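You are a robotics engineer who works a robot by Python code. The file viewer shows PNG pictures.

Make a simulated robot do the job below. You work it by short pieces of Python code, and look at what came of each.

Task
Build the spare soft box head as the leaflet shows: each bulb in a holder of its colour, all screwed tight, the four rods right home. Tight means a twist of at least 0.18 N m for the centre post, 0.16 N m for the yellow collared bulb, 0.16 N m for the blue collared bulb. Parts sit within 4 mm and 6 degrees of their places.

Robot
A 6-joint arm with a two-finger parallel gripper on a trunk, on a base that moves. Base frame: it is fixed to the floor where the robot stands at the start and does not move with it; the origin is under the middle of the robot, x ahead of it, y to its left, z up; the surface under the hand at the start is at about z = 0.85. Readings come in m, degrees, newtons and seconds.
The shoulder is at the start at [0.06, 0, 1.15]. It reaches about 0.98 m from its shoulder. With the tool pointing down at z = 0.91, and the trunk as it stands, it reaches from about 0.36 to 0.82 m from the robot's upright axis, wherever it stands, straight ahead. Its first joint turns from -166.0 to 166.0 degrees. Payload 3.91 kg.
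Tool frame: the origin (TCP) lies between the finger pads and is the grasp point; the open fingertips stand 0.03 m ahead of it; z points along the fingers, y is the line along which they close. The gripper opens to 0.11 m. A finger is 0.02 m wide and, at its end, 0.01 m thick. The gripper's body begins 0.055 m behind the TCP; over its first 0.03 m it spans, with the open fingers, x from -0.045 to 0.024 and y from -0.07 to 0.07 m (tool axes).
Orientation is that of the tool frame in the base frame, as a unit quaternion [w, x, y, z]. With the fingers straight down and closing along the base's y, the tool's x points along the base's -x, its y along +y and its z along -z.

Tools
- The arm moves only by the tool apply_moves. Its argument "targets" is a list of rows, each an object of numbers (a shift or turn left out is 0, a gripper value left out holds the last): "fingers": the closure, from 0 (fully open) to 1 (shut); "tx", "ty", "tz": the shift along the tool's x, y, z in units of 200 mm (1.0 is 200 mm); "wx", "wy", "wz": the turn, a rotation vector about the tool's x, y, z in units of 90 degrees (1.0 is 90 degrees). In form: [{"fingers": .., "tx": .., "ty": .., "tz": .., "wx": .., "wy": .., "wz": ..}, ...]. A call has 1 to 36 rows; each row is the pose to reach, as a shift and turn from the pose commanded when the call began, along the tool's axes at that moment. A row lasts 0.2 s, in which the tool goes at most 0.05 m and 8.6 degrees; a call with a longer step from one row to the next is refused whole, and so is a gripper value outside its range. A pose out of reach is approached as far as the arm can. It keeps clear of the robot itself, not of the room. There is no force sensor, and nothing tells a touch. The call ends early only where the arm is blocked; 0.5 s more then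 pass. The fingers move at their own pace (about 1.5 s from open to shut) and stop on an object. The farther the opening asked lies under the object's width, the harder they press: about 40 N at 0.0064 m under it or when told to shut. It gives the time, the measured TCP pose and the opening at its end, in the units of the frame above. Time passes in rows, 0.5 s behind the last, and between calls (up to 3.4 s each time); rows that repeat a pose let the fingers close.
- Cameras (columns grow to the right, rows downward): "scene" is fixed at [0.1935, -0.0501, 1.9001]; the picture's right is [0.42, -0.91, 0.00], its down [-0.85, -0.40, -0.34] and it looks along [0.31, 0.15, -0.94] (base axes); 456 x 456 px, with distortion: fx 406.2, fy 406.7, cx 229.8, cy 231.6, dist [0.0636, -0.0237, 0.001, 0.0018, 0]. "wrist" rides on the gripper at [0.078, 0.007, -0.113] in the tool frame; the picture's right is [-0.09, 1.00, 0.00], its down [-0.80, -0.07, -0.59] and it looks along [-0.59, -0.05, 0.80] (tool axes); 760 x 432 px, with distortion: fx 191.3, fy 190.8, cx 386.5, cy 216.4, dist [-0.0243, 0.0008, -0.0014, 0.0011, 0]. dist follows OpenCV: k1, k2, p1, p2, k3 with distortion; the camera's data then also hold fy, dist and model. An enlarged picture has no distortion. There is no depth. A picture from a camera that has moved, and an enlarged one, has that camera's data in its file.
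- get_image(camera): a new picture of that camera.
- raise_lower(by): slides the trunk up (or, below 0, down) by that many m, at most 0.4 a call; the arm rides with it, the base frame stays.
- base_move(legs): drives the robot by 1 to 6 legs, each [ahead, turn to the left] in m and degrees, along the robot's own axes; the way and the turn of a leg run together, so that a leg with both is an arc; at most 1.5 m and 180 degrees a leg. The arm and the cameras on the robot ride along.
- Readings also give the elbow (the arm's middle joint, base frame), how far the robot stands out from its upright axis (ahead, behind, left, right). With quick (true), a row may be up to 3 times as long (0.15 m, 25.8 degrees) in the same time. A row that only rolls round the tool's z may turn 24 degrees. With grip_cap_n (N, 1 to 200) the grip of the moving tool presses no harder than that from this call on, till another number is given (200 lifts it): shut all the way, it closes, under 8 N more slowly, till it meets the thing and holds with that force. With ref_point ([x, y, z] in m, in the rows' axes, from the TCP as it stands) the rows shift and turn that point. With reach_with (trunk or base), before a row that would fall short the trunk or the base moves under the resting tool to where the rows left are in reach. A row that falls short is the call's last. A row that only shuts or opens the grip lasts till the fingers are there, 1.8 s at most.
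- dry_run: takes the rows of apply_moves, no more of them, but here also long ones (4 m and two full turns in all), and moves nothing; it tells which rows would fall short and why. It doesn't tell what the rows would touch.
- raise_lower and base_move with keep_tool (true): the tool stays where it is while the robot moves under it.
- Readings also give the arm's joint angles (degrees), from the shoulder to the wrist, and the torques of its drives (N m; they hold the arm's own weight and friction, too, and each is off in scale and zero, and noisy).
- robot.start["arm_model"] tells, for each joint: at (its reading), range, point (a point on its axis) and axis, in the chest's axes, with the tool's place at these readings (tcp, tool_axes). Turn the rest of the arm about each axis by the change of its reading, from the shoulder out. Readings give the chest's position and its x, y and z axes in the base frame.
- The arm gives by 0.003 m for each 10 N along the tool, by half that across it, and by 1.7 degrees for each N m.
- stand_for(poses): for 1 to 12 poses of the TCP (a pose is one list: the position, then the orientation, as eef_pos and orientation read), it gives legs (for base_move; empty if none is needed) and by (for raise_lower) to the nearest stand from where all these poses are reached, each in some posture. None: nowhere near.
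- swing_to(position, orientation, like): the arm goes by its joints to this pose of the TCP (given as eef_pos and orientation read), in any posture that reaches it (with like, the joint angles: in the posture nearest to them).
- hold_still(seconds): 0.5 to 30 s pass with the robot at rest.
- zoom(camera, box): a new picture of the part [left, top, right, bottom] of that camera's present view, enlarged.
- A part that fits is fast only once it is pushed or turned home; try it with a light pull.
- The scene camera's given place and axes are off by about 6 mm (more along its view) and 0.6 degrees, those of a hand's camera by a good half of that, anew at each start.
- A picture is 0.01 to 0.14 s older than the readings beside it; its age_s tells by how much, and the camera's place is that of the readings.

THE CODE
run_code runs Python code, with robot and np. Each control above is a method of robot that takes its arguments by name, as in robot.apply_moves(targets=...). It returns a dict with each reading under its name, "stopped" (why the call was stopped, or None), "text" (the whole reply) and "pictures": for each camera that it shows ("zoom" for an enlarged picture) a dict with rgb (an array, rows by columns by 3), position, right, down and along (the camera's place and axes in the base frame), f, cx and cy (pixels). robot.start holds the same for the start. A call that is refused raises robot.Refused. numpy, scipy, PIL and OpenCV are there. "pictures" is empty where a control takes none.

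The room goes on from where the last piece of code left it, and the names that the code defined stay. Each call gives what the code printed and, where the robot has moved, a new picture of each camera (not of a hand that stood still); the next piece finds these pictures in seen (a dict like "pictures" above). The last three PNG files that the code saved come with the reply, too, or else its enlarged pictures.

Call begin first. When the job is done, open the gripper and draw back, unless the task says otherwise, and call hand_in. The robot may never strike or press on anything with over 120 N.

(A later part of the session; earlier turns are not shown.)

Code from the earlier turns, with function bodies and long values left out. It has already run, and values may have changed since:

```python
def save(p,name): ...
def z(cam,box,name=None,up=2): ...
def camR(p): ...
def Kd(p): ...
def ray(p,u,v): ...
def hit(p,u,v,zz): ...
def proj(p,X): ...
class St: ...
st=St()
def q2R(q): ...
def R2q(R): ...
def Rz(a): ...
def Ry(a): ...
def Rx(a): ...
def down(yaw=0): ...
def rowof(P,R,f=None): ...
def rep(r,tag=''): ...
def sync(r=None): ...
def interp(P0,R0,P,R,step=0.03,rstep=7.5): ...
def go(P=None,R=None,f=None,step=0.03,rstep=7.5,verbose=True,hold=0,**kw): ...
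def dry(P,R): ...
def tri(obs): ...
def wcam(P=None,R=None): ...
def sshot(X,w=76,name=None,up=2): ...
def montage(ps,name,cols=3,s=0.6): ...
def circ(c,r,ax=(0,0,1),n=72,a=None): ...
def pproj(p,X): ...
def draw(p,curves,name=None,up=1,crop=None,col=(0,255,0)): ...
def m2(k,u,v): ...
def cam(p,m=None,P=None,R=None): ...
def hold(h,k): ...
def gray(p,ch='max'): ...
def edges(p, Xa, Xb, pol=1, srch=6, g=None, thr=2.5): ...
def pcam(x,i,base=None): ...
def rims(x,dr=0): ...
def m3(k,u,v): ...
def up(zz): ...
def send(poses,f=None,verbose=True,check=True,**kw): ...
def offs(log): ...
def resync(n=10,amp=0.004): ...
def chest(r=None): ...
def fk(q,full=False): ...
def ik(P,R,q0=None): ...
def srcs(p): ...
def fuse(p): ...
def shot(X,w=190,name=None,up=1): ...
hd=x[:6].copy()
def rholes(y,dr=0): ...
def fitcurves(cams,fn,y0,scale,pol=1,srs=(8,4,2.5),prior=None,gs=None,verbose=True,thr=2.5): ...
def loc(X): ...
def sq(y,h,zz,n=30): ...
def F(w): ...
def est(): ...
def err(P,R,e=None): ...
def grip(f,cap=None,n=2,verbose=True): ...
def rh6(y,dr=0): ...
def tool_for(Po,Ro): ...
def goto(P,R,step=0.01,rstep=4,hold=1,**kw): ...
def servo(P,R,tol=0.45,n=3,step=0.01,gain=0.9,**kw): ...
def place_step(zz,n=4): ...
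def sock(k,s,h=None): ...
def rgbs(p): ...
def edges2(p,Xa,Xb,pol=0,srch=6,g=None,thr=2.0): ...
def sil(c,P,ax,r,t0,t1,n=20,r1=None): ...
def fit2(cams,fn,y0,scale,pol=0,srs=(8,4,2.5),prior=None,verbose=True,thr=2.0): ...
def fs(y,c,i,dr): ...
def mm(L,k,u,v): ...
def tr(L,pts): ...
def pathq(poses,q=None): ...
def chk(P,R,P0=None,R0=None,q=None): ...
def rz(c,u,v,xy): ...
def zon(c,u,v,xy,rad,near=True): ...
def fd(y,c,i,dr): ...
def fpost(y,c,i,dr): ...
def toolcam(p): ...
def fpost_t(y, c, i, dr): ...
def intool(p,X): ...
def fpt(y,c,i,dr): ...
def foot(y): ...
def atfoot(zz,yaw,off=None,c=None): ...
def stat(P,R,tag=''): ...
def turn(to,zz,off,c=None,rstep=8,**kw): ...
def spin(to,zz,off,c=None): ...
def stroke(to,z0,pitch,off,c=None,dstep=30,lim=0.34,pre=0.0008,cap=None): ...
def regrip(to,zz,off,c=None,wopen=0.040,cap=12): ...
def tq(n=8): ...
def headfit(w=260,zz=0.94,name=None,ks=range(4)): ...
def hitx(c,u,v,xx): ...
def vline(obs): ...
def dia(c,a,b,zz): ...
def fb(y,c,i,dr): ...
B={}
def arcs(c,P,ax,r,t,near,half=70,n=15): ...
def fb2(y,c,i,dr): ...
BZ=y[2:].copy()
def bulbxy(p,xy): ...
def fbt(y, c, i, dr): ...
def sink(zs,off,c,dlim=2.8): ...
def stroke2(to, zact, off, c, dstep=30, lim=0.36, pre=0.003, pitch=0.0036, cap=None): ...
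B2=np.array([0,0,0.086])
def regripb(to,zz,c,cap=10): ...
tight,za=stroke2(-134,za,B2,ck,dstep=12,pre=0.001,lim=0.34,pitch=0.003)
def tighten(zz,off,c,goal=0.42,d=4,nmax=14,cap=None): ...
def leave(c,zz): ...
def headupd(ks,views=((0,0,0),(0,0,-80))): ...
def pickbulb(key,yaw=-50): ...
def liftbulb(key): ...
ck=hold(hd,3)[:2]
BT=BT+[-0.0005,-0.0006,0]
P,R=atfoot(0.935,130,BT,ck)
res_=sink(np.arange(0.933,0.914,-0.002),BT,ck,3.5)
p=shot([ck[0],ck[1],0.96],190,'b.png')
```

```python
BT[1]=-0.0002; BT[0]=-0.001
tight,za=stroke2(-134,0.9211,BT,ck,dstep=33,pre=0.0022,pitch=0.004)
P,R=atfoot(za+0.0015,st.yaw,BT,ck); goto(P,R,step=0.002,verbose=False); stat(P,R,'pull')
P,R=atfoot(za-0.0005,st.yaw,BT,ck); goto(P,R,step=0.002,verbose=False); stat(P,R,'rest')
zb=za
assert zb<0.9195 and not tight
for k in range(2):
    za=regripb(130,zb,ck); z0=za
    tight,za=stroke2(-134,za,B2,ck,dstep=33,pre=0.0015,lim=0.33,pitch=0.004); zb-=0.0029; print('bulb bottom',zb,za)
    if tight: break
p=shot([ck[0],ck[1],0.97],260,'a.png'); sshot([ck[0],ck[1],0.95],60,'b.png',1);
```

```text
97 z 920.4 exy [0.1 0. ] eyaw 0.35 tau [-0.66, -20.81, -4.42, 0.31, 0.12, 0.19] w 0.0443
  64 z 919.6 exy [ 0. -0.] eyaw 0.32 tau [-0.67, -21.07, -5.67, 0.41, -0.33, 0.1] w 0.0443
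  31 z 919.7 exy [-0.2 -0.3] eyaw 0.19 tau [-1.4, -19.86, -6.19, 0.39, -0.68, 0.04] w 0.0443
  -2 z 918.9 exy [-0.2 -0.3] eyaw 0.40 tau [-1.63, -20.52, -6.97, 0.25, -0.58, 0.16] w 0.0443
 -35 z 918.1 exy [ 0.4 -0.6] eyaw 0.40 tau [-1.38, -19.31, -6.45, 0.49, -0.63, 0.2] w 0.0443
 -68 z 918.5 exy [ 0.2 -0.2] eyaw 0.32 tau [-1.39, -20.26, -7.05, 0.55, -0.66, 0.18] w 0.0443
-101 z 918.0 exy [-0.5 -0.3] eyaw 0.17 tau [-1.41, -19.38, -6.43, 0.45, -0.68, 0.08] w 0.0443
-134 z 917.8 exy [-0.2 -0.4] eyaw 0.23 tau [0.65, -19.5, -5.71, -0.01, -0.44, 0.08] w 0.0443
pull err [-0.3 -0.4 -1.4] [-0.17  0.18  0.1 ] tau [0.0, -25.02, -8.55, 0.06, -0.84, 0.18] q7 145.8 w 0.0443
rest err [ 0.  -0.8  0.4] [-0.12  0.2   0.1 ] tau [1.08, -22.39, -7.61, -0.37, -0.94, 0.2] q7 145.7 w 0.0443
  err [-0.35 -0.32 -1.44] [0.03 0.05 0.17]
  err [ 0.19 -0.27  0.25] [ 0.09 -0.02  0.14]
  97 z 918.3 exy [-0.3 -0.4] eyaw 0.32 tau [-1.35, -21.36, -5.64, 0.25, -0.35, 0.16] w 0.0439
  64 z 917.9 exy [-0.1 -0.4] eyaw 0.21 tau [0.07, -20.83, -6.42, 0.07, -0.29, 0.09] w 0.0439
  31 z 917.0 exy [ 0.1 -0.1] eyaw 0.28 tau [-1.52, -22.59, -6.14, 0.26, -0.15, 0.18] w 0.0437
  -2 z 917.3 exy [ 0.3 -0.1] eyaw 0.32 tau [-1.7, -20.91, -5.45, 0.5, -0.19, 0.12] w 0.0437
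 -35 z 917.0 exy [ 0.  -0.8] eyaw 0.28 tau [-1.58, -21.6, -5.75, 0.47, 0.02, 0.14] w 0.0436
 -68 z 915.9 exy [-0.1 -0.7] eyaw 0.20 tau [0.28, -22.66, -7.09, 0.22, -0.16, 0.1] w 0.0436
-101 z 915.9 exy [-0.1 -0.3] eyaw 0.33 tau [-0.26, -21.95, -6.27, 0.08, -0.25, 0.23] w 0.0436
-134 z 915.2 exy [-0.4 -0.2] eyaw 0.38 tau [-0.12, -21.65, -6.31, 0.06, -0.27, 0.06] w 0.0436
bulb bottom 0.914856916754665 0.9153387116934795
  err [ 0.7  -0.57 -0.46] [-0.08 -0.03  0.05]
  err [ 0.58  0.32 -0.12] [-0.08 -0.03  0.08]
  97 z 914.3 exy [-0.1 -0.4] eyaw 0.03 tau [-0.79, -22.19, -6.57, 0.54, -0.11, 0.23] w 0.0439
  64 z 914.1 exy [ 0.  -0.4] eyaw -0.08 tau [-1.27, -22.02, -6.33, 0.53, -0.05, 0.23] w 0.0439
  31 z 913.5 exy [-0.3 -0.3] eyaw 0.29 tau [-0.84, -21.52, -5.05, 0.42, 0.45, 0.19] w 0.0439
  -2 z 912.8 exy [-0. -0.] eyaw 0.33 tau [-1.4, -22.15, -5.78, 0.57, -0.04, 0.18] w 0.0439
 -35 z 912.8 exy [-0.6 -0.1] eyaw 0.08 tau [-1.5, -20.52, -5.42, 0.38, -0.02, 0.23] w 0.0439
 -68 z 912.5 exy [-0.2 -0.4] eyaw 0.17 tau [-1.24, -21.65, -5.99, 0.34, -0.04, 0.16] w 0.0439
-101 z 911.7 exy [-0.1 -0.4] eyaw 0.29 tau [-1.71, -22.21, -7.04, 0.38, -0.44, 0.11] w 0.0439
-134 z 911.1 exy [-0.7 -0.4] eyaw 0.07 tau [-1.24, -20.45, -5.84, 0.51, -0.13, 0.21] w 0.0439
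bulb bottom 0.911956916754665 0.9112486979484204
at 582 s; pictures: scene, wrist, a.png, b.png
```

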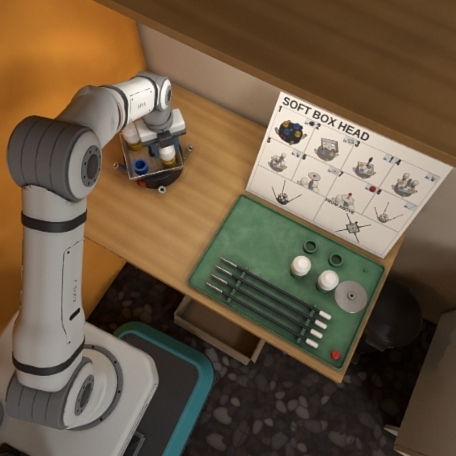

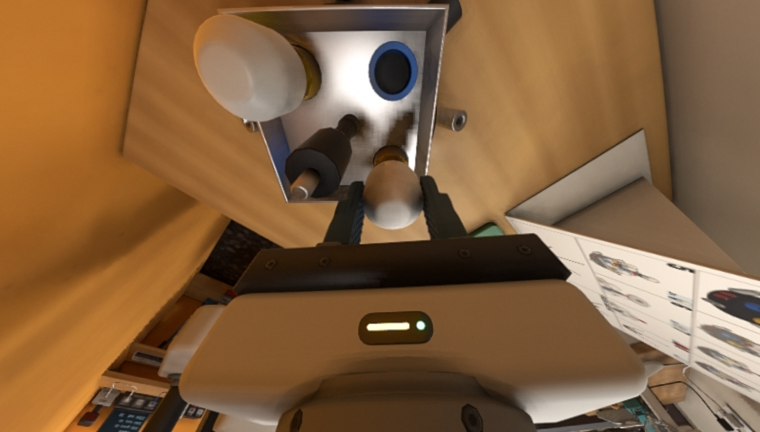

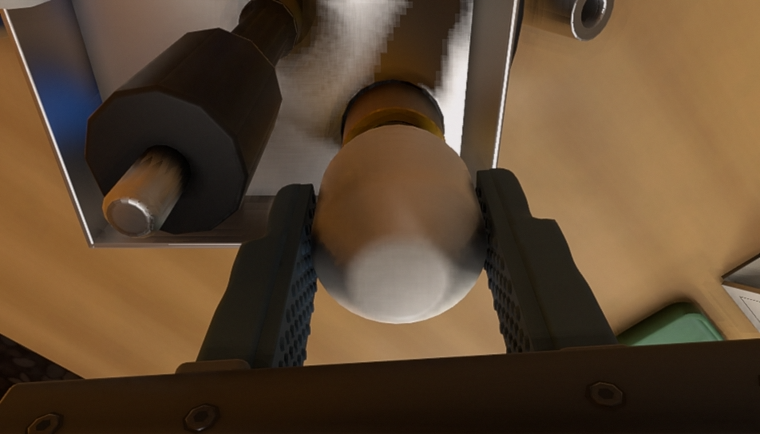

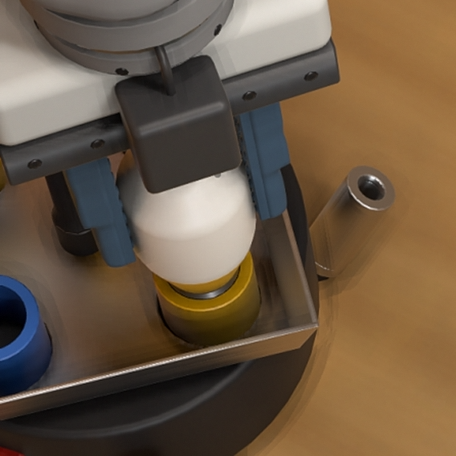

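```python
def finish(zb,ck,y0=130,y1=-134):
    for k in range(3):
        za=regripb(y0,zb+0.001,ck)
        tight,za=stroke2(y1,za,B2,ck,dstep=20 if k==0 else 10,pre=0.001,lim=0.325,pitch=0.004 if k==0 else 0.002); zb=max(zb-0.0029,0.9085)
        if tight:
            n=int((st.yaw-y1)//4)
            if n>=2 and tighten(za-0.0008,B2,ck,nmax=min(n,12)): return za
            if st.yaw>y1+3: print('not reached'); return None
    return None
za=finish(zb,ck); print(za,st.yaw)
p=shot([ck[0],ck[1],0.97],260,'a.png'); sshot([ck[0],ck[1],0.95],60,'b.png',1);
```

```text
err [-1.02  0.58 -0.81] [-0.08  0.13  0.12]
  err [1.27 0.36 1.55] [-0.07  0.06  0.12]
 110 z 914.0 exy [-0.2 -0.2] eyaw 0.02 tau [0.43, -21.4, -5.68, -0.16, 0.15, 0.25] w 0.0442
  90 z 914.1 exy [-0.3 -0.1] eyaw 0.27 tau [0.63, -21.45, -5.47, -0.04, 0.48, 0.19] w 0.0442
  70 z 913.4 exy [ 0.1 -0.4] eyaw 0.27 tau [0.05, -21.26, -6.39, 0.01, -0.04, 0.11] w 0.0442
  50 z 913.5 exy [ 0.2 -0. ] eyaw 0.34 tau [-1.21, -21.55, -5.99, 0.42, 0.02, 0.17] w 0.0442
  30 z 912.5 exy [-0.2 -0.5] eyaw 0.25 tau [0.02, -22.84, -6.99, 0.03, -0.17, 0.07] w 0.0442
  10 z 912.4 exy [0.2 0.1] eyaw 0.37 tau [-0.57, -22.48, -7.71, 0.11, -0.81, 0.16] w 0.0442
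 -10 z 912.3 exy [-0.2 -0.3] eyaw 0.01 tau [0.32, -21.55, -6.48, -0.04, -0.04, 0.2] w 0.0442
 -30 z 912.2 exy [ 0.5 -0.5] eyaw -0.05 tau [0.21, -20.7, -5.85, 0.12, -0.28, 0.2] w 0.0442
 -50 z 912.1 exy [-0.3 -0.7] eyaw 0.25 tau [0.22, -21.57, -6.52, 0.1, -0.19, 0.14] w 0.0442
 -70 z 912.2 exy [-0.1 -0.3] eyaw 0.29 tau [-1.27, -22.82, -6.92, 0.44, 0.02, 0.07] w 0.0442
 -90 z 912.0 exy [-0.4 -0.7] eyaw 0.23 tau [-0.82, -22.98, -5.25, 0.47, 0.3, 0.19] w 0.0442
-110 z 911.3 exy [-0.4 -0.6] eyaw 0.26 tau [-1.48, -21.59, -6.13, 0.56, 0.05, 0.19] w 0.0442
-130 z 911.0 exy [-0.1 -0.3] eyaw 0.30 tau [-2.19, -22.57, -6.9, 0.48, -0.59, 0.15] w 0.0442
-134 z 911.1 exy [-0.4 -0.2] eyaw 0.25 tau [-1.4, -22.01, -6.31, 0.59, -0.16, 0.17] w 0.0442
  err [ 1.51 -0.56  0.  ] [ 0.01 -0.07  0.08]
  err [-1.22 -0.1  -0.59] [ 0.04 -0.08  0.07]
 120 z 909.8 exy [-1.2  1.1] eyaw 0.31 tau [-0.39, -22.55, -5.68, 0.22, 0.3, 0.23] w 0.0441
 110 z 909.3 exy [-1.4  0.9] eyaw 0.71 tau [1.61, -21.03, -5.19, -0.2, 0.24, 0.33] w 0.0437
106 [-0.7  0.4  0.4] eyaw 0.54 [2.19, -22.07, -5.6, -0.14, 0.29, 0.38] 0.0437
102 [-0.9  1.3  0.3] eyaw 0.57 [0.2, -21.24, -5.06, 0.06, 0.43, 0.33] 0.0437
98 [-0.5  1.   0.5] eyaw 0.63 [1.92, -22.33, -5.59, -0.04, 0.37, 0.39] 0.0436
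94 [-0.5  0.   0.4] eyaw 0.67 [2.26, -22.48, -4.6, -0.14, 0.77, 0.41] 0.0442
90 [-0.4 -0.2  0.1] eyaw 0.63 [0.41, -22.9, -5.13, 0.01, 0.26, 0.44] 0.0443
0.9095364291680921 90
at 621 s; pictures: scene, wrist, a.png, b.png
```

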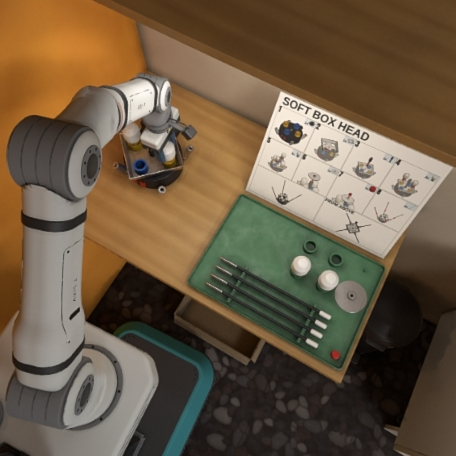

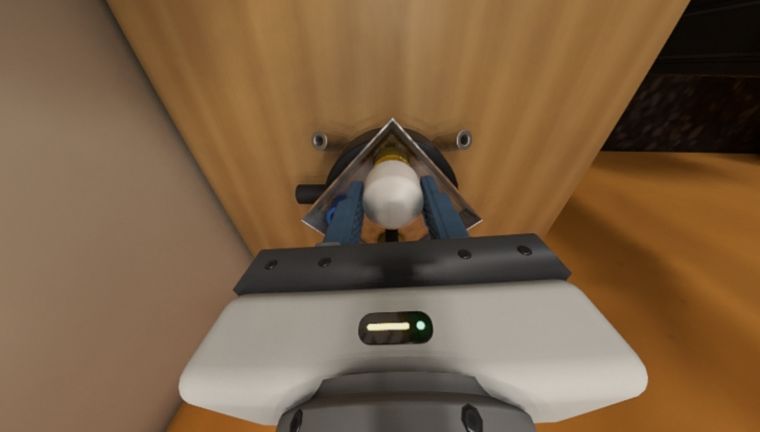

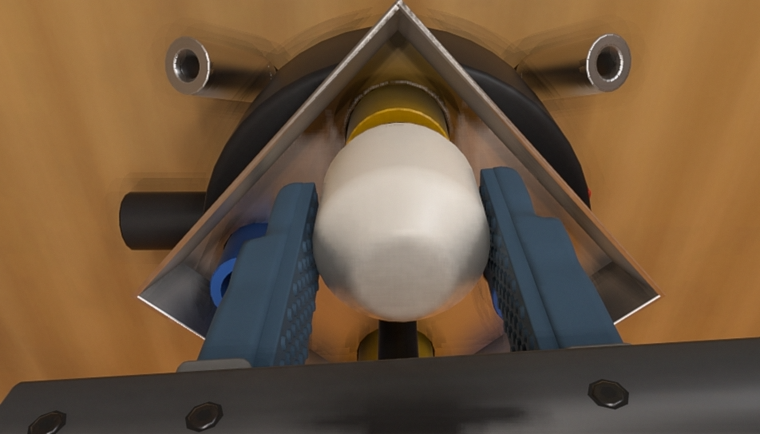

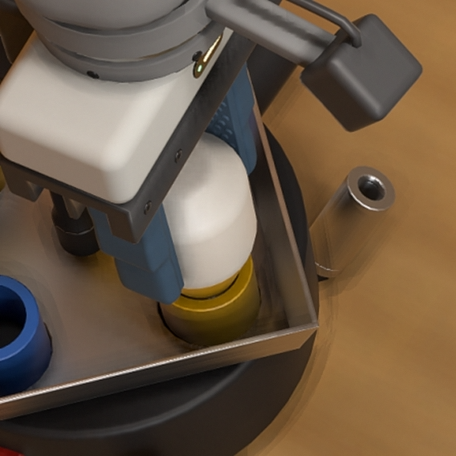

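```python
tighten(za-0.0008,B2,ck,d=3,nmax=1)
leave(ck,0.909)
headupd((0,2),((0,0,80),(0.01,0,-80)))
pb=pickbulb('bnl',-50)
```

```text
87 [-0.6  0.2 -0.3] eyaw 0.93 [0.71, -22.54, -5.24, 0.01, 0.41, 0.43] 0.0443
fit [ 0.6485  0.3881 -3.8735] rms 0.37 n 195
shift [-0.2704 -0.2309] -0.18614486240294648
  err [ 0.1  -1.28 -0.35] [-0.03 -0.18 -0.06]
  err [-1.   -0.51  0.07] [-0.02 -0.19 -0.04]
fit [ 0.5252 -0.1079] rms 0.18 n 72
bulb [ 0.5252 -0.1079] [-0.8614 -0.2855]
  err [0.86 1.11 0.42] [-0.01 -0.17 -0.04]
  err [ 0.27  0.33 -0.37] [-0.17  0.26  0.46]
  err [ 0.03 -0.61  0.03] [ 0.01 -0.17 -0.08]
at 640 s; pictures: scene, wrist, c.png, a.png, b.png
```

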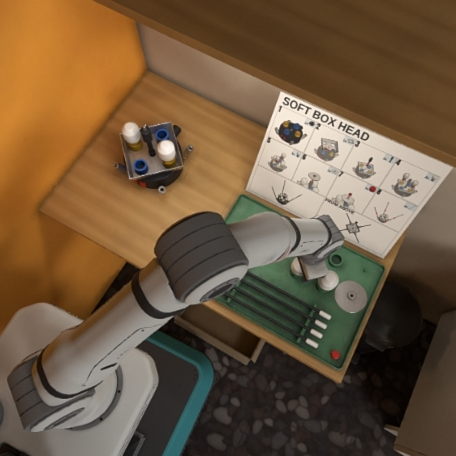

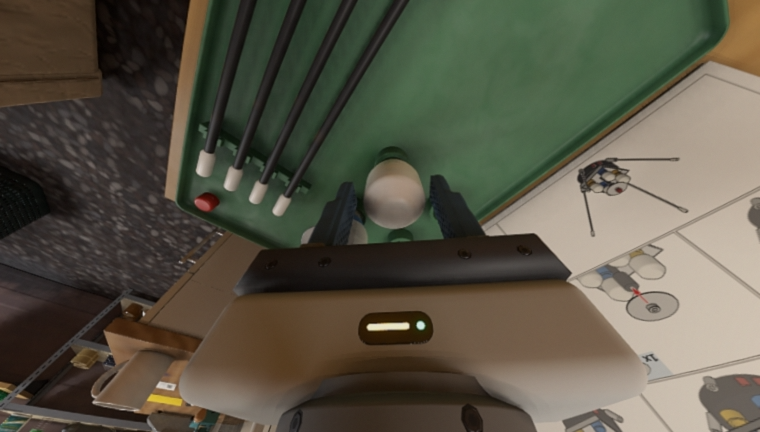

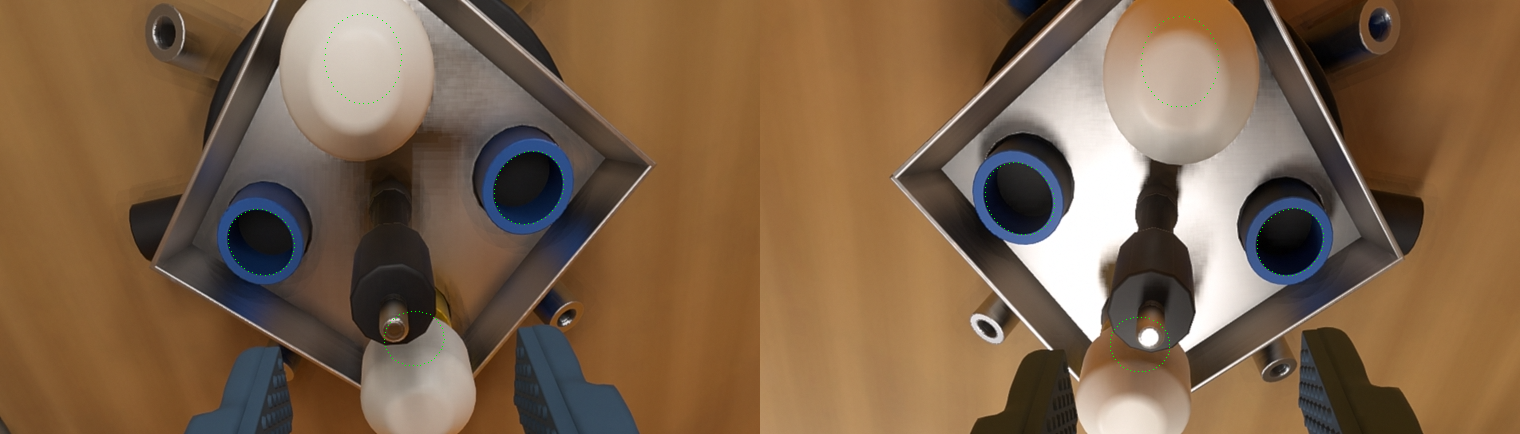

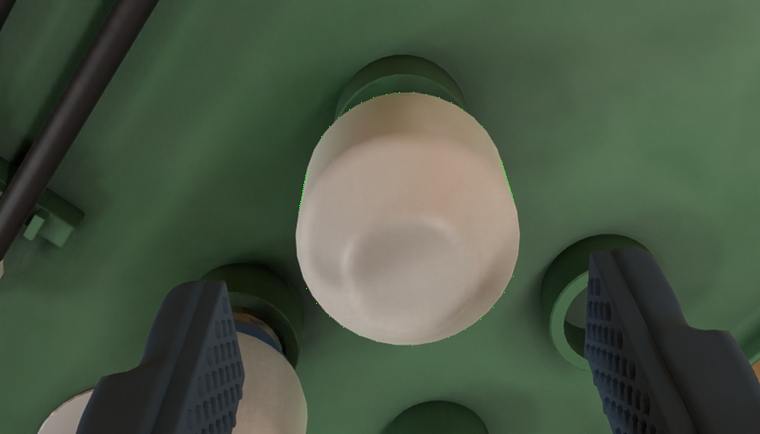

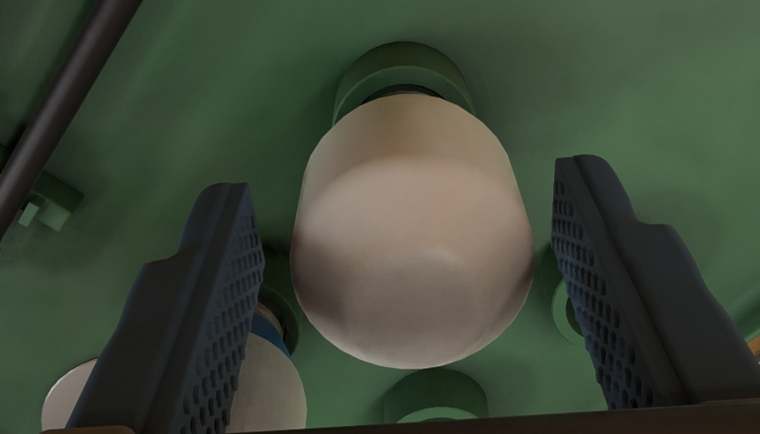

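```python
BT=liftbulb('bnl'); print(BT)
ck=hold(hd,0)[:2]
go([0.58,0.12,1.10],down(50),verbose=False,step=0.025)
st.bP[:]=0; st.bR[:]=0
go([0.715,0.29,1.10],down(130),verbose=False,step=0.025)
go([ck[0]+0.01,ck[1],1.10],down(180),step=0.015,verbose=False)
go([ck[0],ck[1],1.06],down(180),step=0.012,hold=2)
st.yaw=180
servo(*atfoot(0.938,180,BT,ck),n=2,step=0.006)
p=shot([ck[0],ck[1],0.94],127); draw(p,rims(hd),'a.png'); sshot([ck[0],ck[1],0.95],60,'b.png',1);
```

```text
t=642.2 P [ 0.5245 -0.1087  0.9387] dP mm [ 0.4 -0.7  0.4] dR [-0.13 -0.24  0.16] w 0.0442 
   q [34.4, 43.7, 0.0, 98.5, 0.1, 37.7, 14.9] tau [-0.2, -22.68, 0.37, -6.16, -0.04, -0.11, 0.19] 
fit [ 0.0006 -0.0001 -0.0038  0.0009 -0.005 ] rms 0.44 n 35
off [0.0004 0.0003 0.0852]
[0.0003 0.     0.0852]
 t=654.6 P [0.7011 0.3832 1.0597] dP mm [-2.1 -1.2 -0.3] dR [0.   0.23 0.11] w 0.0442 
   q [-15.6, 46.0, 0.0, 71.2, 0.1, 62.9, -165.1] tau [0.15, -26.28, 0.5, -8.28, 0.01, -0.06, 0.17] 
  err [-0.33  0.92 -1.24] [-0.02  0.23  0.11]
  err [-0.6  -0.48  0.66] [ 0.19 -0.2   0.04]
  err [-0.21  0.83 -0.13] [-0.43  0.02  0.06]
at 658 s; pictures: scene, wrist, c.png, a.png, b.png
```

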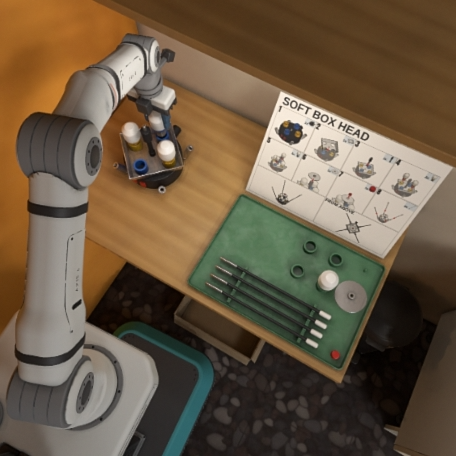

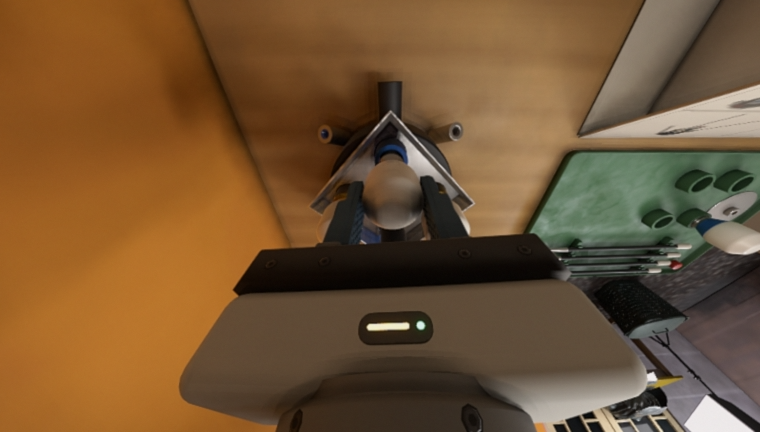

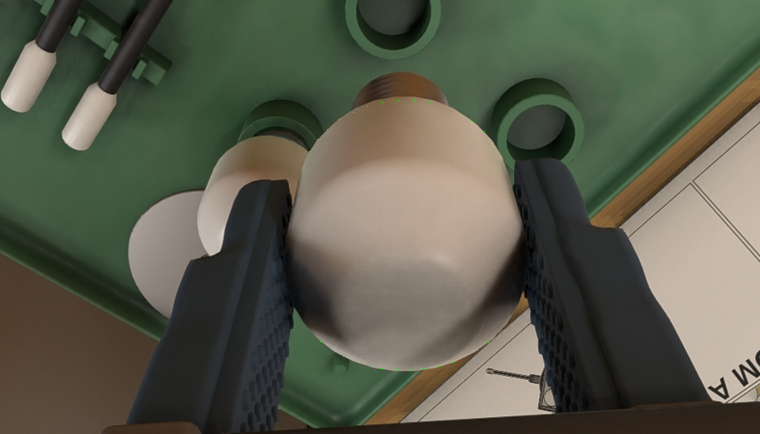

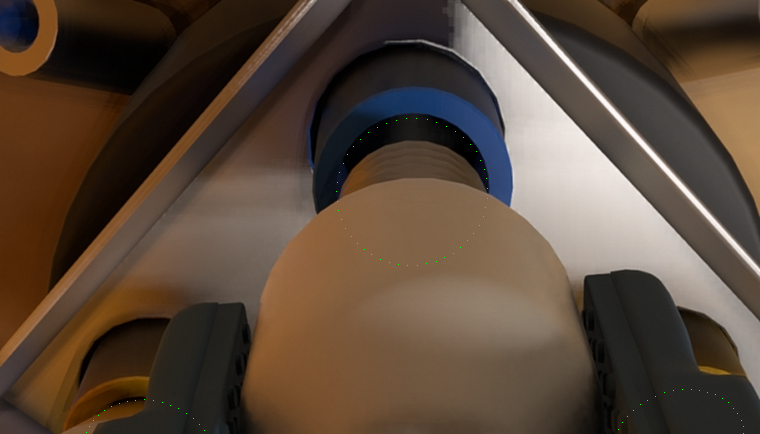

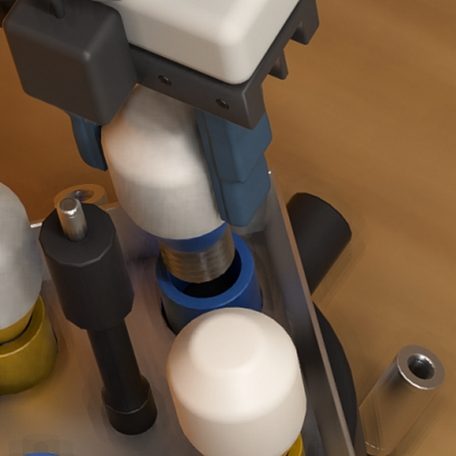

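```python
BT[0]-=0.0004; st.bP*=0.7; st.bR*=0.3
P,R=atfoot(0.935,180,BT,ck); goto(P,R,step=0.002,verbose=False); stat(P,R)
res_=sink(np.arange(0.933,0.914,-0.002),BT,ck,3.5); print(res_)
assert abs(res_[1]-0.921)<0.0015
tight,za=stroke2(-144,res_[1],BT,ck,dstep=36,pre=0.0022,pitch=0.004)
P,R=atfoot(za+0.0015,st.yaw,BT,ck); goto(P,R,step=0.002,verbose=False); stat(P,R,'pull')
P,R=atfoot(za-0.0005,st.yaw,BT,ck); goto(P,R,step=0.002,verbose=False); stat(P,R,'rest')
zb=za
p=shot([ck[0],ck[1],0.97],260,'a.png'); sshot([ck[0],ck[1],0.95],60,'b.png',1);
```

```text
err [-0.1  0.4 -0.3] [-0.49  0.08  0.07] tau [0.14, -26.33, -8.15, -0.02, -0.2, 0.15] q7 -164.6 w 0.0442
0.9330 err [-1.   0.3 -0.9] [-0.47  0.12  0.08] tau [0.49, -27.08, -7.65, -0.02, -0.18, 0.14] q7 -164.6 w 0.0442
0.9310 err [-0.6 -0.2 -0.8] [-0.49  0.05  0.1 ] tau [0.18, -26.37, -7.83, -0.01, -0.19, 0.15] q7 -164.6 w 0.0442
0.9290 err [-0.6  0.2 -0.8] [-0.41 -0.02  0.06] tau [0.78, -26.91, -7.41, 0.0, -0.1, 0.13] q7 -164.6 w 0.0442
0.9270 err [-0.6  0.1 -0.8] [-0.44  0.03  0.04] tau [0.08, -26.16, -7.98, -0.1, -0.09, 0.2] q7 -164.6 w 0.0442
0.9250 err [-0.1 -0.2  0.6] [-0.46 -0.02  0.08] tau [0.24, -26.27, -8.55, -0.03, -0.07, 0.08] q7 -164.6 w 0.0442
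0.9230 err [-0.2  0.1  0.9] [-0.47  0.    0.07] tau [0.43, -26.74, -7.99, 0.06, -0.1, 0.13] q7 -164.6 w 0.0442
0.9210 err [-0.8 -0.   0.9] [-0.36 -0.03  0.1 ] tau [0.89, -26.73, -7.44, -0.1, -0.1, 0.13] q7 -164.7 w 0.0442
0.9190 err [-0.5 -0.1  2. ] [-0.26 -0.13  0.05] tau [0.34, -23.87, -6.4, -0.3, 0.39, 0.22] q7 -164.8 w 0.0442
(np.float64(0.919), np.float64(0.9209889865009964))
 144 z 920.3 exy [-0.1  0.2] eyaw 0.39 tau [2.49, -22.92, -5.29, -0.43, 0.26, 0.16] w 0.0442
 108 z 919.7 exy [0.5 0.7] eyaw 0.19 tau [2.47, -22.54, -5.51, -0.49, 0.33, 0.18] w 0.0442
  72 z 919.1 exy [0.2 0.9] eyaw 0.33 tau [0.75, -22.72, -5.48, -0.09, 0.43, 0.21] w 0.0442
  36 z 919.0 exy [0.7 0.1] eyaw 0.17 tau [2.25, -21.68, -4.48, -0.45, 0.22, 0.08] w 0.0442
   0 z 918.7 exy [ 0.5 -0.7] eyaw 0.27 tau [0.3, -21.44, -5.23, -0.04, 0.51, 0.22] w 0.0442
 -36 z 918.4 exy [ 0.5 -0.4] eyaw 0.31 tau [-0.75, -23.02, -5.15, 0.24, 0.49, 0.14] w 0.0442
 -72 z 917.9 exy [ 0.1 -0.7] eyaw 0.12 tau [-0.93, -23.16, -4.72, 0.29, 0.33, 0.07] w 0.0442
-108 z 917.0 exy [ 0.  -0.2] eyaw 0.35 tau [-0.52, -22.85, -5.17, 0.39, 0.37, 0.18] w 0.0442
-144 z 917.1 exy [ 0.2 -0.5] eyaw 0.34 tau [0.82, -22.91, -5.14, -0.12, 0.29, 0.12] w 0.0442
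pull err [ 0.2 -0.5 -1.4] [-0.35  0.01  0.17] tau [0.4, -27.14, -7.97, -0.09, -0.09, 0.18] q7 159.1 w 0.0442
rest err [ 0.3 -0.4  0.4] [-0.35  0.01  0.17] tau [0.27, -24.78, -7.13, 0.0, -0.43, 0.15] q7 159.1 w 0.0442
at 677 s; pictures: scene, wrist, a.png, b.png
```

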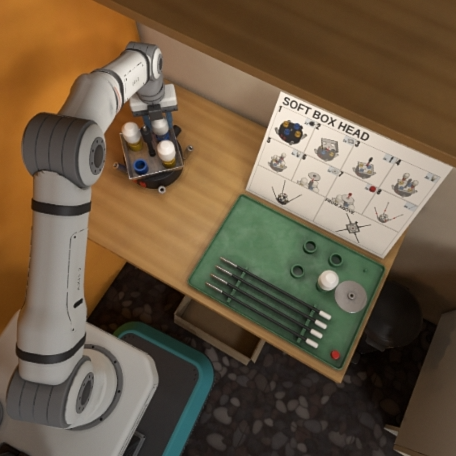

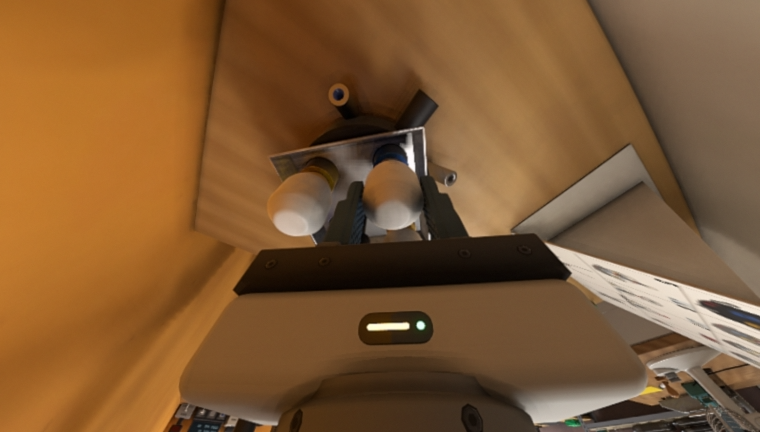

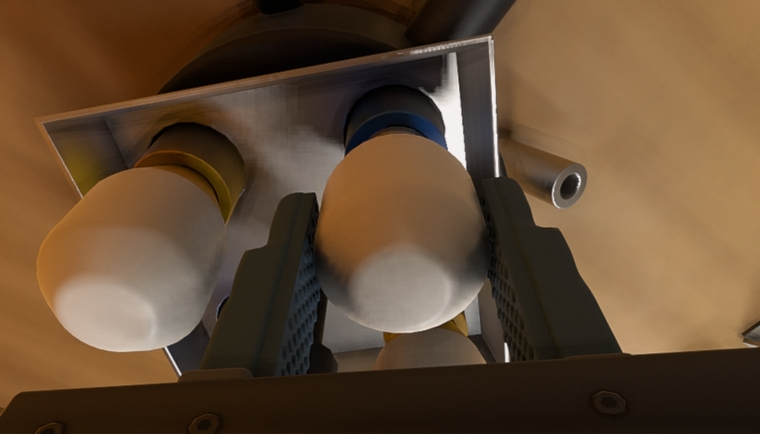

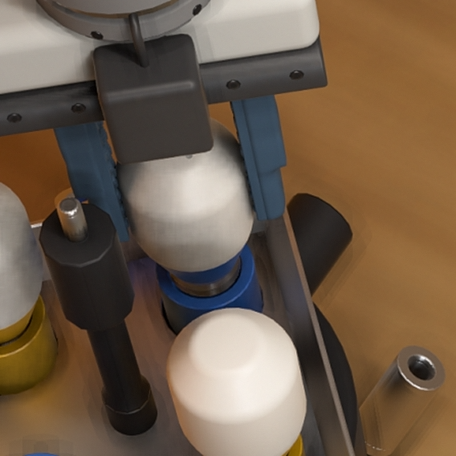

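```python
def mids(zb,ck):
    for k in range(2):
        za=regripb(180,zb,ck)
        tight,za=stroke2(-144,za,B2,ck,dstep=36,pre=0.0015,lim=0.33,pitch=0.004); zb-=0.0036; print('bulb bottom',zb,za)
        assert not tight
    return zb
zb=mids(zb,ck)
def last(zb,ck):
    za=regripb(130,zb+0.001,ck)
    tight,za=stroke2(55,za,B2,ck,dstep=25,pre=0.001,lim=0.325,pitch=0.004)
    if not tight: tight,za=stroke2(-40,za,B2,ck,dstep=10,pre=0.001,lim=0.325,pitch=0.003)
    if tight: print(tighten(za-0.0008,B2,ck,nmax=10))
    return za
za=last(zb,ck); print(za,st.yaw)
p=shot([ck[0],ck[1],0.97],260,'a.png'); sshot([ck[0],ck[1],0.95],60,'b.png',1);
```

```text
err [ 0.51  0.13 -0.59] [-0.16  0.08  0.01]
  err [ 0.24 -0.73 -0.18] [-0.14  0.08  0.02]
 144 z 916.5 exy [-0.3 -0.3] eyaw 0.09 tau [-0.73, -23.33, -6.24, 0.26, -0.07, 0.24] w 0.0437
 108 z 916.2 exy [-0.4 -0.5] eyaw 0.29 tau [0.7, -23.98, -6.26, -0.23, 0.35, 0.14] w 0.0437
  72 z 915.1 exy [-0.6 -0.4] eyaw 0.18 tau [-0.76, -24.38, -4.63, 0.18, 0.81, 0.19] w 0.0437
  36 z 915.0 exy [0.1 0.6] eyaw 0.08 tau [-0.83, -22.72, -5.28, 0.25, 0.5, 0.19] w 0.0437
   0 z 914.3 exy [ 0.1 -0.4] eyaw -0.04 tau [-0.39, -24.46, -5.93, 0.48, 0.35, 0.24] w 0.0437
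 -36 z 913.9 exy [-0.6  0.4] eyaw -0.03 tau [-0.8, -23.35, -4.79, 0.33, 0.38, 0.23] w 0.0438
 -72 z 913.5 exy [-0.6 -0.1] eyaw 0.28 tau [0.26, -23.97, -5.7, -0.1, 0.34, 0.11] w 0.0438
-108 z 912.5 exy [0.3 0.4] eyaw 0.21 tau [-0.89, -24.48, -5.54, 0.31, 0.35, 0.13] w 0.0436
-144 z 912.0 exy [-0.3 -0.4] eyaw 0.09 tau [-1.64, -23.66, -5.04, 0.79, 0.85, 0.15] w 0.0436
bulb bottom 0.9133650822758199 0.9121713583931228
  err [-0.45 -0.31 -0.43] [-0.11  0.23  0.13]
  err [-0.56  0.41  0.54] [ 0.15 -0.27  0.07]
 144 z 914.0 exy [-0.4  0.2] eyaw 0.33 tau [2.0, -22.74, -6.47, -0.33, -0.2, 0.19] w 0.044
 108 z 913.5 exy [-0.5  0.7] eyaw 0.09 tau [0.44, -23.31, -5.93, 0.05, 0.28, 0.17] w 0.0442
  72 z 912.4 exy [0.1 0.8] eyaw 0.09 tau [0.73, -25.27, -5.54, -0.25, 0.82, 0.18] w 0.0442
  36 z 911.7 exy [0.2 0.5] eyaw 0.11 tau [-1.05, -22.14, -4.4, 0.25, 0.84, 0.14] w 0.0439
   0 z 911.5 exy [ 0.1 -0.4] eyaw 0.25 tau [-2.5, -22.95, -4.63, 0.71, 1.0, 0.12] w 0.0439
 -36 z 910.3 exy [ 0.  -0.3] eyaw -0.09 tau [0.69, -24.3, -6.07, 0.11, 0.17, 0.12] w 0.0441
 -72 z 909.5 exy [-0.4 -0.4] eyaw 0.02 tau [-1.14, -24.07, -5.55, 0.41, 0.27, 0.2] w 0.0437
-108 z 909.5 exy [-0.5 -0.6] eyaw 0.09 tau [0.36, -23.53, -4.92, -0.05, 0.7, 0.24] w 0.0437
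-144 z 908.7 exy [0.2 0.2] eyaw 0.32 tau [0.95, -24.19, -4.9, -0.02, 0.7, 0.12] w 0.0437
bulb bottom 0.9097650822758199 0.9088475841463616
  err [ 0.03 -0.6  -0.94] [-0.03  0.01 -0.02]
  err [-0.31 -0.43  0.68] [-0.01 -0.05 -0.04]
 105 z 910.0 exy [-0.3 -0.4] eyaw 0.21 tau [0.67, -24.68, -5.79, -0.11, 0.14, 0.13] w 0.044
  80 z 910.4 exy [0.1 0.4] eyaw 0.29 tau [0.63, -24.08, -5.79, -0.06, 0.26, 0.16] w 0.044
  55 z 909.8 exy [-0.3  0.4] eyaw 0.12 tau [-0.69, -25.27, -5.73, 0.21, 0.45, 0.16] w 0.044
  45 z 909.5 exy [-0.5  0.3] eyaw 0.17 tau [-0.77, -24.78, -6.72, 0.46, 0.68, 0.17] w 0.044
  35 z 909.5 exy [-0.  -0.1] eyaw 0.30 tau [-0.99, -25.38, -5.85, 0.36, 0.37, 0.2] w 0.044
  25 z 909.4 exy [-1.1 -0.2] eyaw 0.49 tau [-1.43, -25.08, -7.1, 0.38, 0.09, 0.35] w 0.0439
21 [-0.9 -0.1  0.6] eyaw 0.75 [-1.43, -23.99, -5.74, 0.6, 0.43, 0.4] 0.0439
17 [-1.  -0.1  0.7] eyaw 0.70 [-0.04, -24.98, -6.66, 0.28, 0.34, 0.41] 0.0438
13 [-1.5 -0.4  0.8] eyaw 0.66 [0.56, -24.92, -6.87, 0.24, -0.14, 0.4] 0.044
9 [-2.  -0.   0.3] eyaw 0.63 [0.37, -25.37, -7.17, 0.02, 0.0, 0.44] 0.044
True
0.9094327904620598 9
at 746 s; pictures: scene, wrist, a.png, b.png
```

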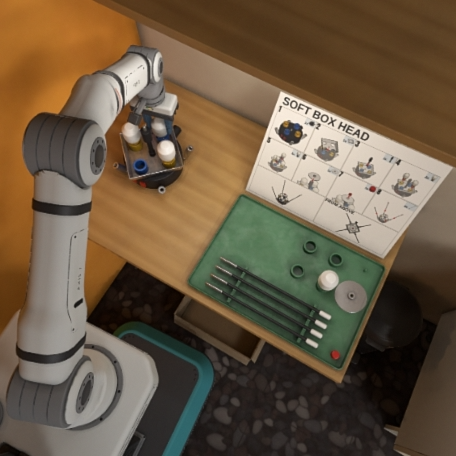

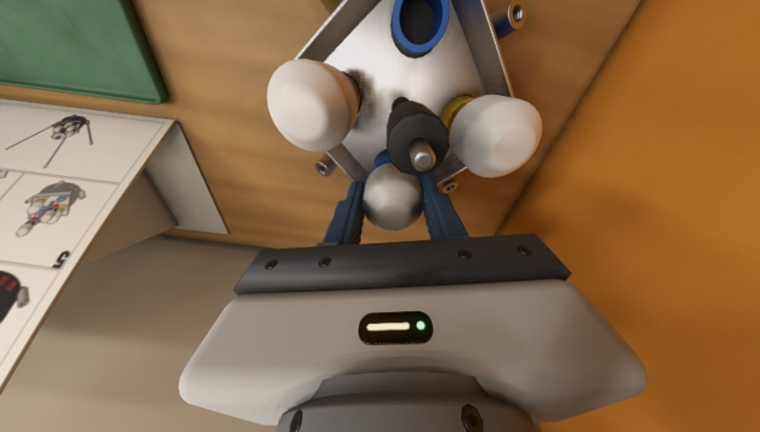

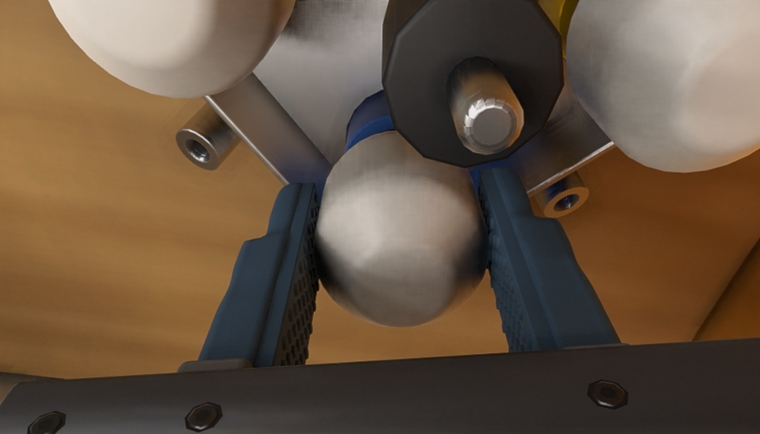

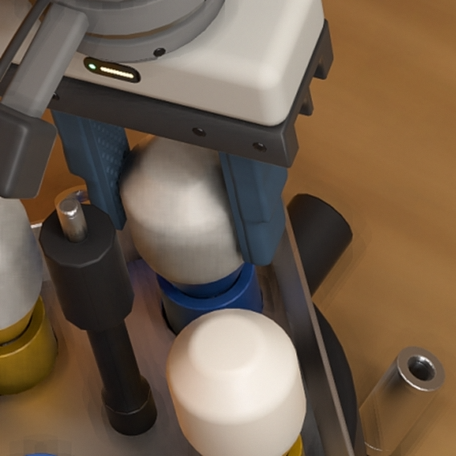

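```python
leave(ck,0.909)
headupd((2,),((-0.02,0,0),(-0.04,0,-60)))
pb=pickbulb('bnr',-50)
BT=liftbulb('bnr'); print(BT)
ck=hold(hd,2)[:2]
go([0.53,0.10,1.09],down(50),verbose=False,step=0.025)
st.bP[:]=0; st.bR[:]=0
go([0.55,0.36,1.10],down(150),verbose=False,step=0.025)
go([ck[0]-0.01,ck[1],1.09],down(180),step=0.015,verbose=False)
go([ck[0],ck[1],1.06],down(180),step=0.012,hold=2)
st.yaw=180
servo(*atfoot(0.938,180,BT,ck),n=2,step=0.006)
p=shot([ck[0],ck[1],0.94],127); draw(p,rims(hd),'a.png'); sshot([ck[0],ck[1],0.95],60,'b.png',1);
```

```text
fit [ 0.6475  0.388  -3.8714] rms 0.38 n 99
shift [-1.0203 -0.1296] 0.0020201772729038225
  err [ 0.87 -0.55 -1.87] [-0.15  0.11 -0.01]
  err [-0.27 -0.67  0.61] [-0.18  0.09  0.03]
fit [ 0.5204 -0.1824] rms 0.19 n 72
bulb [ 0.5204 -0.1824] [-0.2107 -0.011 ]
  err [-1.14  0.64  2.21] [-0.14  0.12  0.  ]
  err [-0.58  0.63 -0.16] [ 0.12 -0.31 -0.  ]
  err [ 1.06  0.51 -0.16] [-0.15  0.14 -0.07]
 t=765.4 P [ 0.5203 -0.1818  0.9394] dP mm [-0.9  1.2  1.6] dR [-0.21  0.08 -0.16] w 0.0443 
   q [40.2, 48.1, 0.0, 88.9, -0.3, 43.0, 9.5] tau [0.04, -24.23, 0.3, -6.31, 0.05, -0.03, 0.19] 
fit [ 0.0002 -0.0002 -0.0036  0.0025 -0.0111] rms 0.50 n 35
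off [ 0.0001 -0.0011  0.0859]
[-0.      0.      0.0859]
 t=777.7 P [0.5919 0.3917 1.0589] dP mm [-0.9  0.  -1.1] dR [-0.11 -0.23  0.11] w 0.0443 
   q [-19.5, 32.0, 0.0, 97.2, -0.3, 50.6, -161.1] tau [0.05, -21.56, 0.43, -7.26, -0.01, -0.24, 0.19] 
  err [-1.24 -0.03 -0.66] [-0.11 -0.23  0.13]
  err [-0.14 -0.99  1.19] [0.09 0.34 0.07]
  err [-1.13 -0.26 -1.14] [-0.07 -0.29  0.04]
at 780 s; pictures: scene, wrist, c.png, a.png, b.png
```

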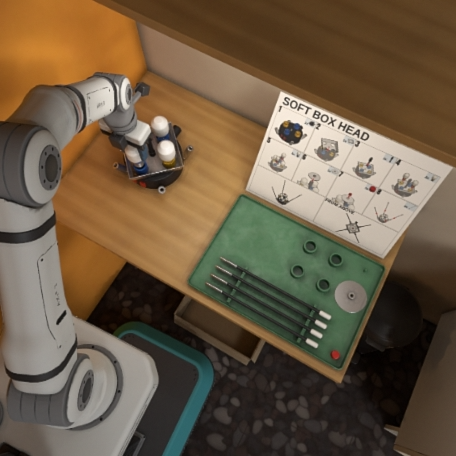

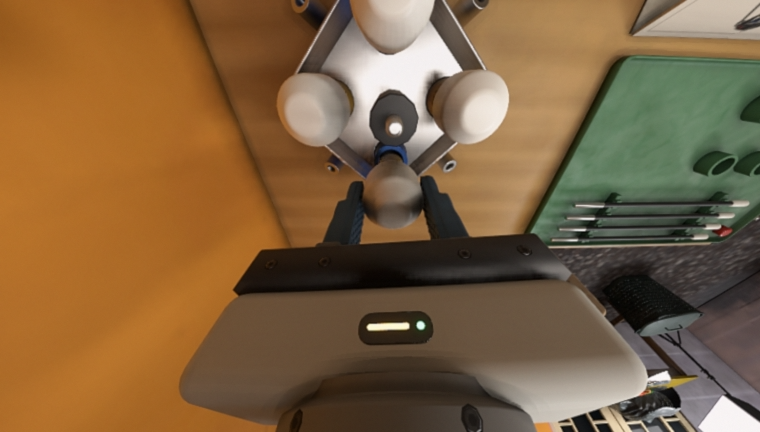

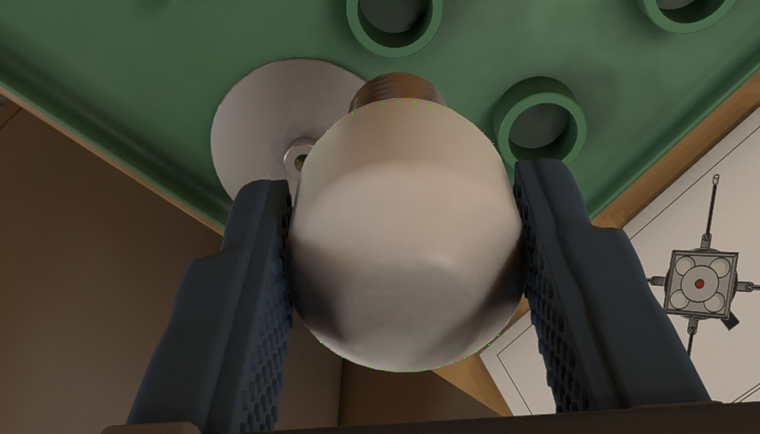

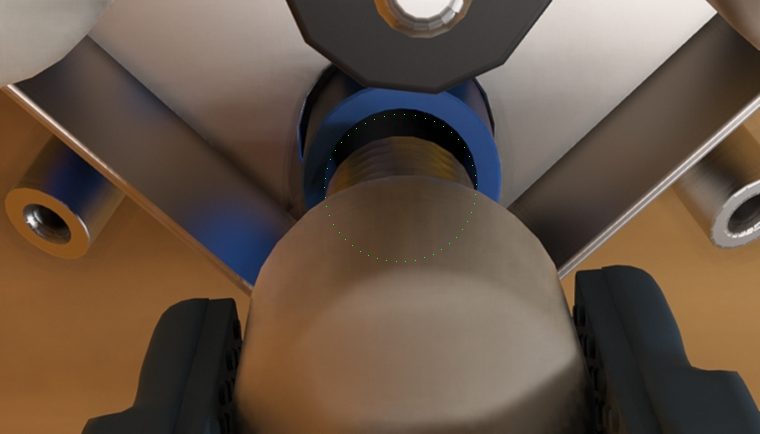

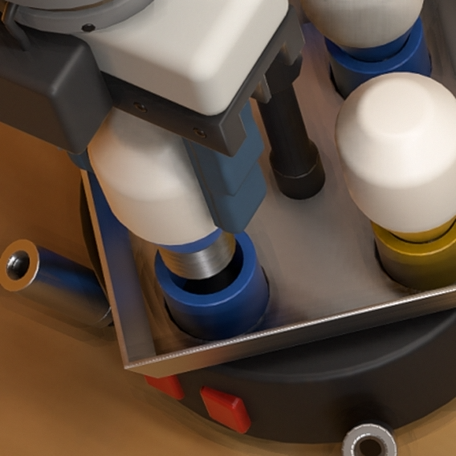

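```python
hd[0]+=0.0008; ck=hold(hd,2)[:2]; st.bP+=[-0.0005,0,0]; st.bR*=0.5
P,R=atfoot(0.935,180,BT,ck); goto(P,R,step=0.002,verbose=False); stat(P,R)
p=shot([ck[0],ck[1],0.94],127); draw(p,rims(hd),'c.png')
res_=sink(np.arange(0.933,0.914,-0.002),BT,ck,3.5); print(res_)
assert abs(res_[1]-0.921)<0.002
tight,za=stroke2(-144,res_[1],BT,ck,dstep=36,pre=0.0022,pitch=0.004)
P,R=atfoot(za+0.002,st.yaw,BT,ck); goto(P,R,step=0.002,verbose=False); stat(P,R,'pull')
P,R=atfoot(za-0.0005,st.yaw,BT,ck); goto(P,R,step=0.002,verbose=False); stat(P,R,'rest')
zb=za
p=shot([ck[0],ck[1],0.97],260,'a.png'); sshot([ck[0],ck[1],0.95],60,'b.png',1);
```

```text
err [-1.   0.8 -1. ] [-0.08 -0.15  0.05] tau [0.26, -21.62, -7.33, -0.01, -0.19, 0.16] q7 -161.1 w 0.0443
0.9330 err [ 0.4  1.  -1.5] [-0.08 -0.23  0.06] tau [0.25, -22.31, -6.88, -0.03, -0.19, 0.16] q7 -161.1 w 0.0443
0.9310 err [ 0.7 -0.3 -0.9] [-0.04 -0.22 -0.  ] tau [0.45, -22.15, -7.37, 0.0, -0.17, 0.11] q7 -161.2 w 0.0443
0.9290 err [-0.1  0.  -0.6] [-0.19 -0.17  0.07] tau [0.87, -20.82, -7.41, 0.05, -0.4, 0.11] q7 -161.1 w 0.0443
0.9270 err [ 0.1 -0.  -1.7] [-0.09 -0.15  0.02] tau [-0.03, -22.75, -7.6, 0.0, -0.24, 0.13] q7 -161.1 w 0.0443
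0.9250 err [-0.3  1.5 -1. ] [-0.2  -0.2   0.02] tau [-0.65, -21.97, -7.45, 0.09, -0.4, 0.2] q7 -161.0 w 0.0443
0.9230 err [-0.5  1.3 -1. ] [-0.35 -0.19  0.03] tau [-1.3, -21.88, -6.97, 0.27, -0.38, 0.17] q7 -160.7 w 0.0443
0.9210 err [-0.5  1.  -0.2] [-0.22 -0.24  0.09] tau [0.44, -21.43, -6.86, 0.18, -0.15, 0.09] q7 -160.9 w 0.0443
0.9190 err [-0.2  1.1  1.4] [-0.23 -0.2   0.09] tau [-0.15, -19.86, -6.3, 0.01, -0.7, 0.15] q7 -160.9 w 0.0443
0.9170 err [-0.1  1.1  3. ] [-0.22 -0.21  0.12] tau [0.21, -17.69, -5.46, 0.18, -0.8, 0.13] q7 -161.0 w 0.0443
(np.float64(0.917), np.float64(0.9200179823012351))
 144 z 918.8 exy [-0.2  0.3] eyaw 0.00 tau [1.42, -18.45, -6.17, -0.18, -0.78, 0.25] w 0.0437
 108 z 918.2 exy [0.1 0.4] eyaw 0.22 tau [1.31, -18.2, -6.99, -0.35, -1.29, 0.15] w 0.0438
  72 z 917.9 exy [-0.6  0.5] eyaw 0.21 tau [0.45, -17.96, -5.45, 0.12, -0.6, 0.16] w 0.0438
  36 z 917.4 exy [-0.5  0.7] eyaw 0.11 tau [-0.2, -18.59, -5.9, 0.18, -0.82, 0.2] w 0.0442
   0 z 916.9 exy [0.2 0.6] eyaw 0.03 tau [0.43, -17.57, -4.67, 0.05, -0.3, 0.23] w 0.0442
 -36 z 916.5 exy [0.2 0.5] eyaw 0.37 tau [1.89, -18.68, -4.82, -0.26, -0.43, 0.22] w 0.0442
 -72 z 916.0 exy [0.1 0.5] eyaw 0.06 tau [0.38, -19.45, -5.77, 0.27, -0.85, 0.22] w 0.044
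-108 z 915.6 exy [-0.5  1. ] eyaw 0.07 tau [-0.1, -18.37, -6.26, 0.05, -0.68, 0.24] w 0.044
-144 z 915.3 exy [-0.2  0.5] eyaw 0.12 tau [0.16, -19.79, -5.83, 0.11, -0.37, 0.05] w 0.044
pull err [-0.1  0.5 -1.5] [-0.06  0.03  0.12] tau [0.07, -23.58, -8.09, 0.04, -0.7, 0.17] q7 162.7 w 0.044
rest err [-0.2  0.4  0.6] [-0.07  0.06  0.12] tau [-0.1, -20.67, -7.51, -0.02, -0.71, 0.14] q7 162.7 w 0.044
at 800 s; pictures: scene, wrist, c.png, a.png, b.png
```

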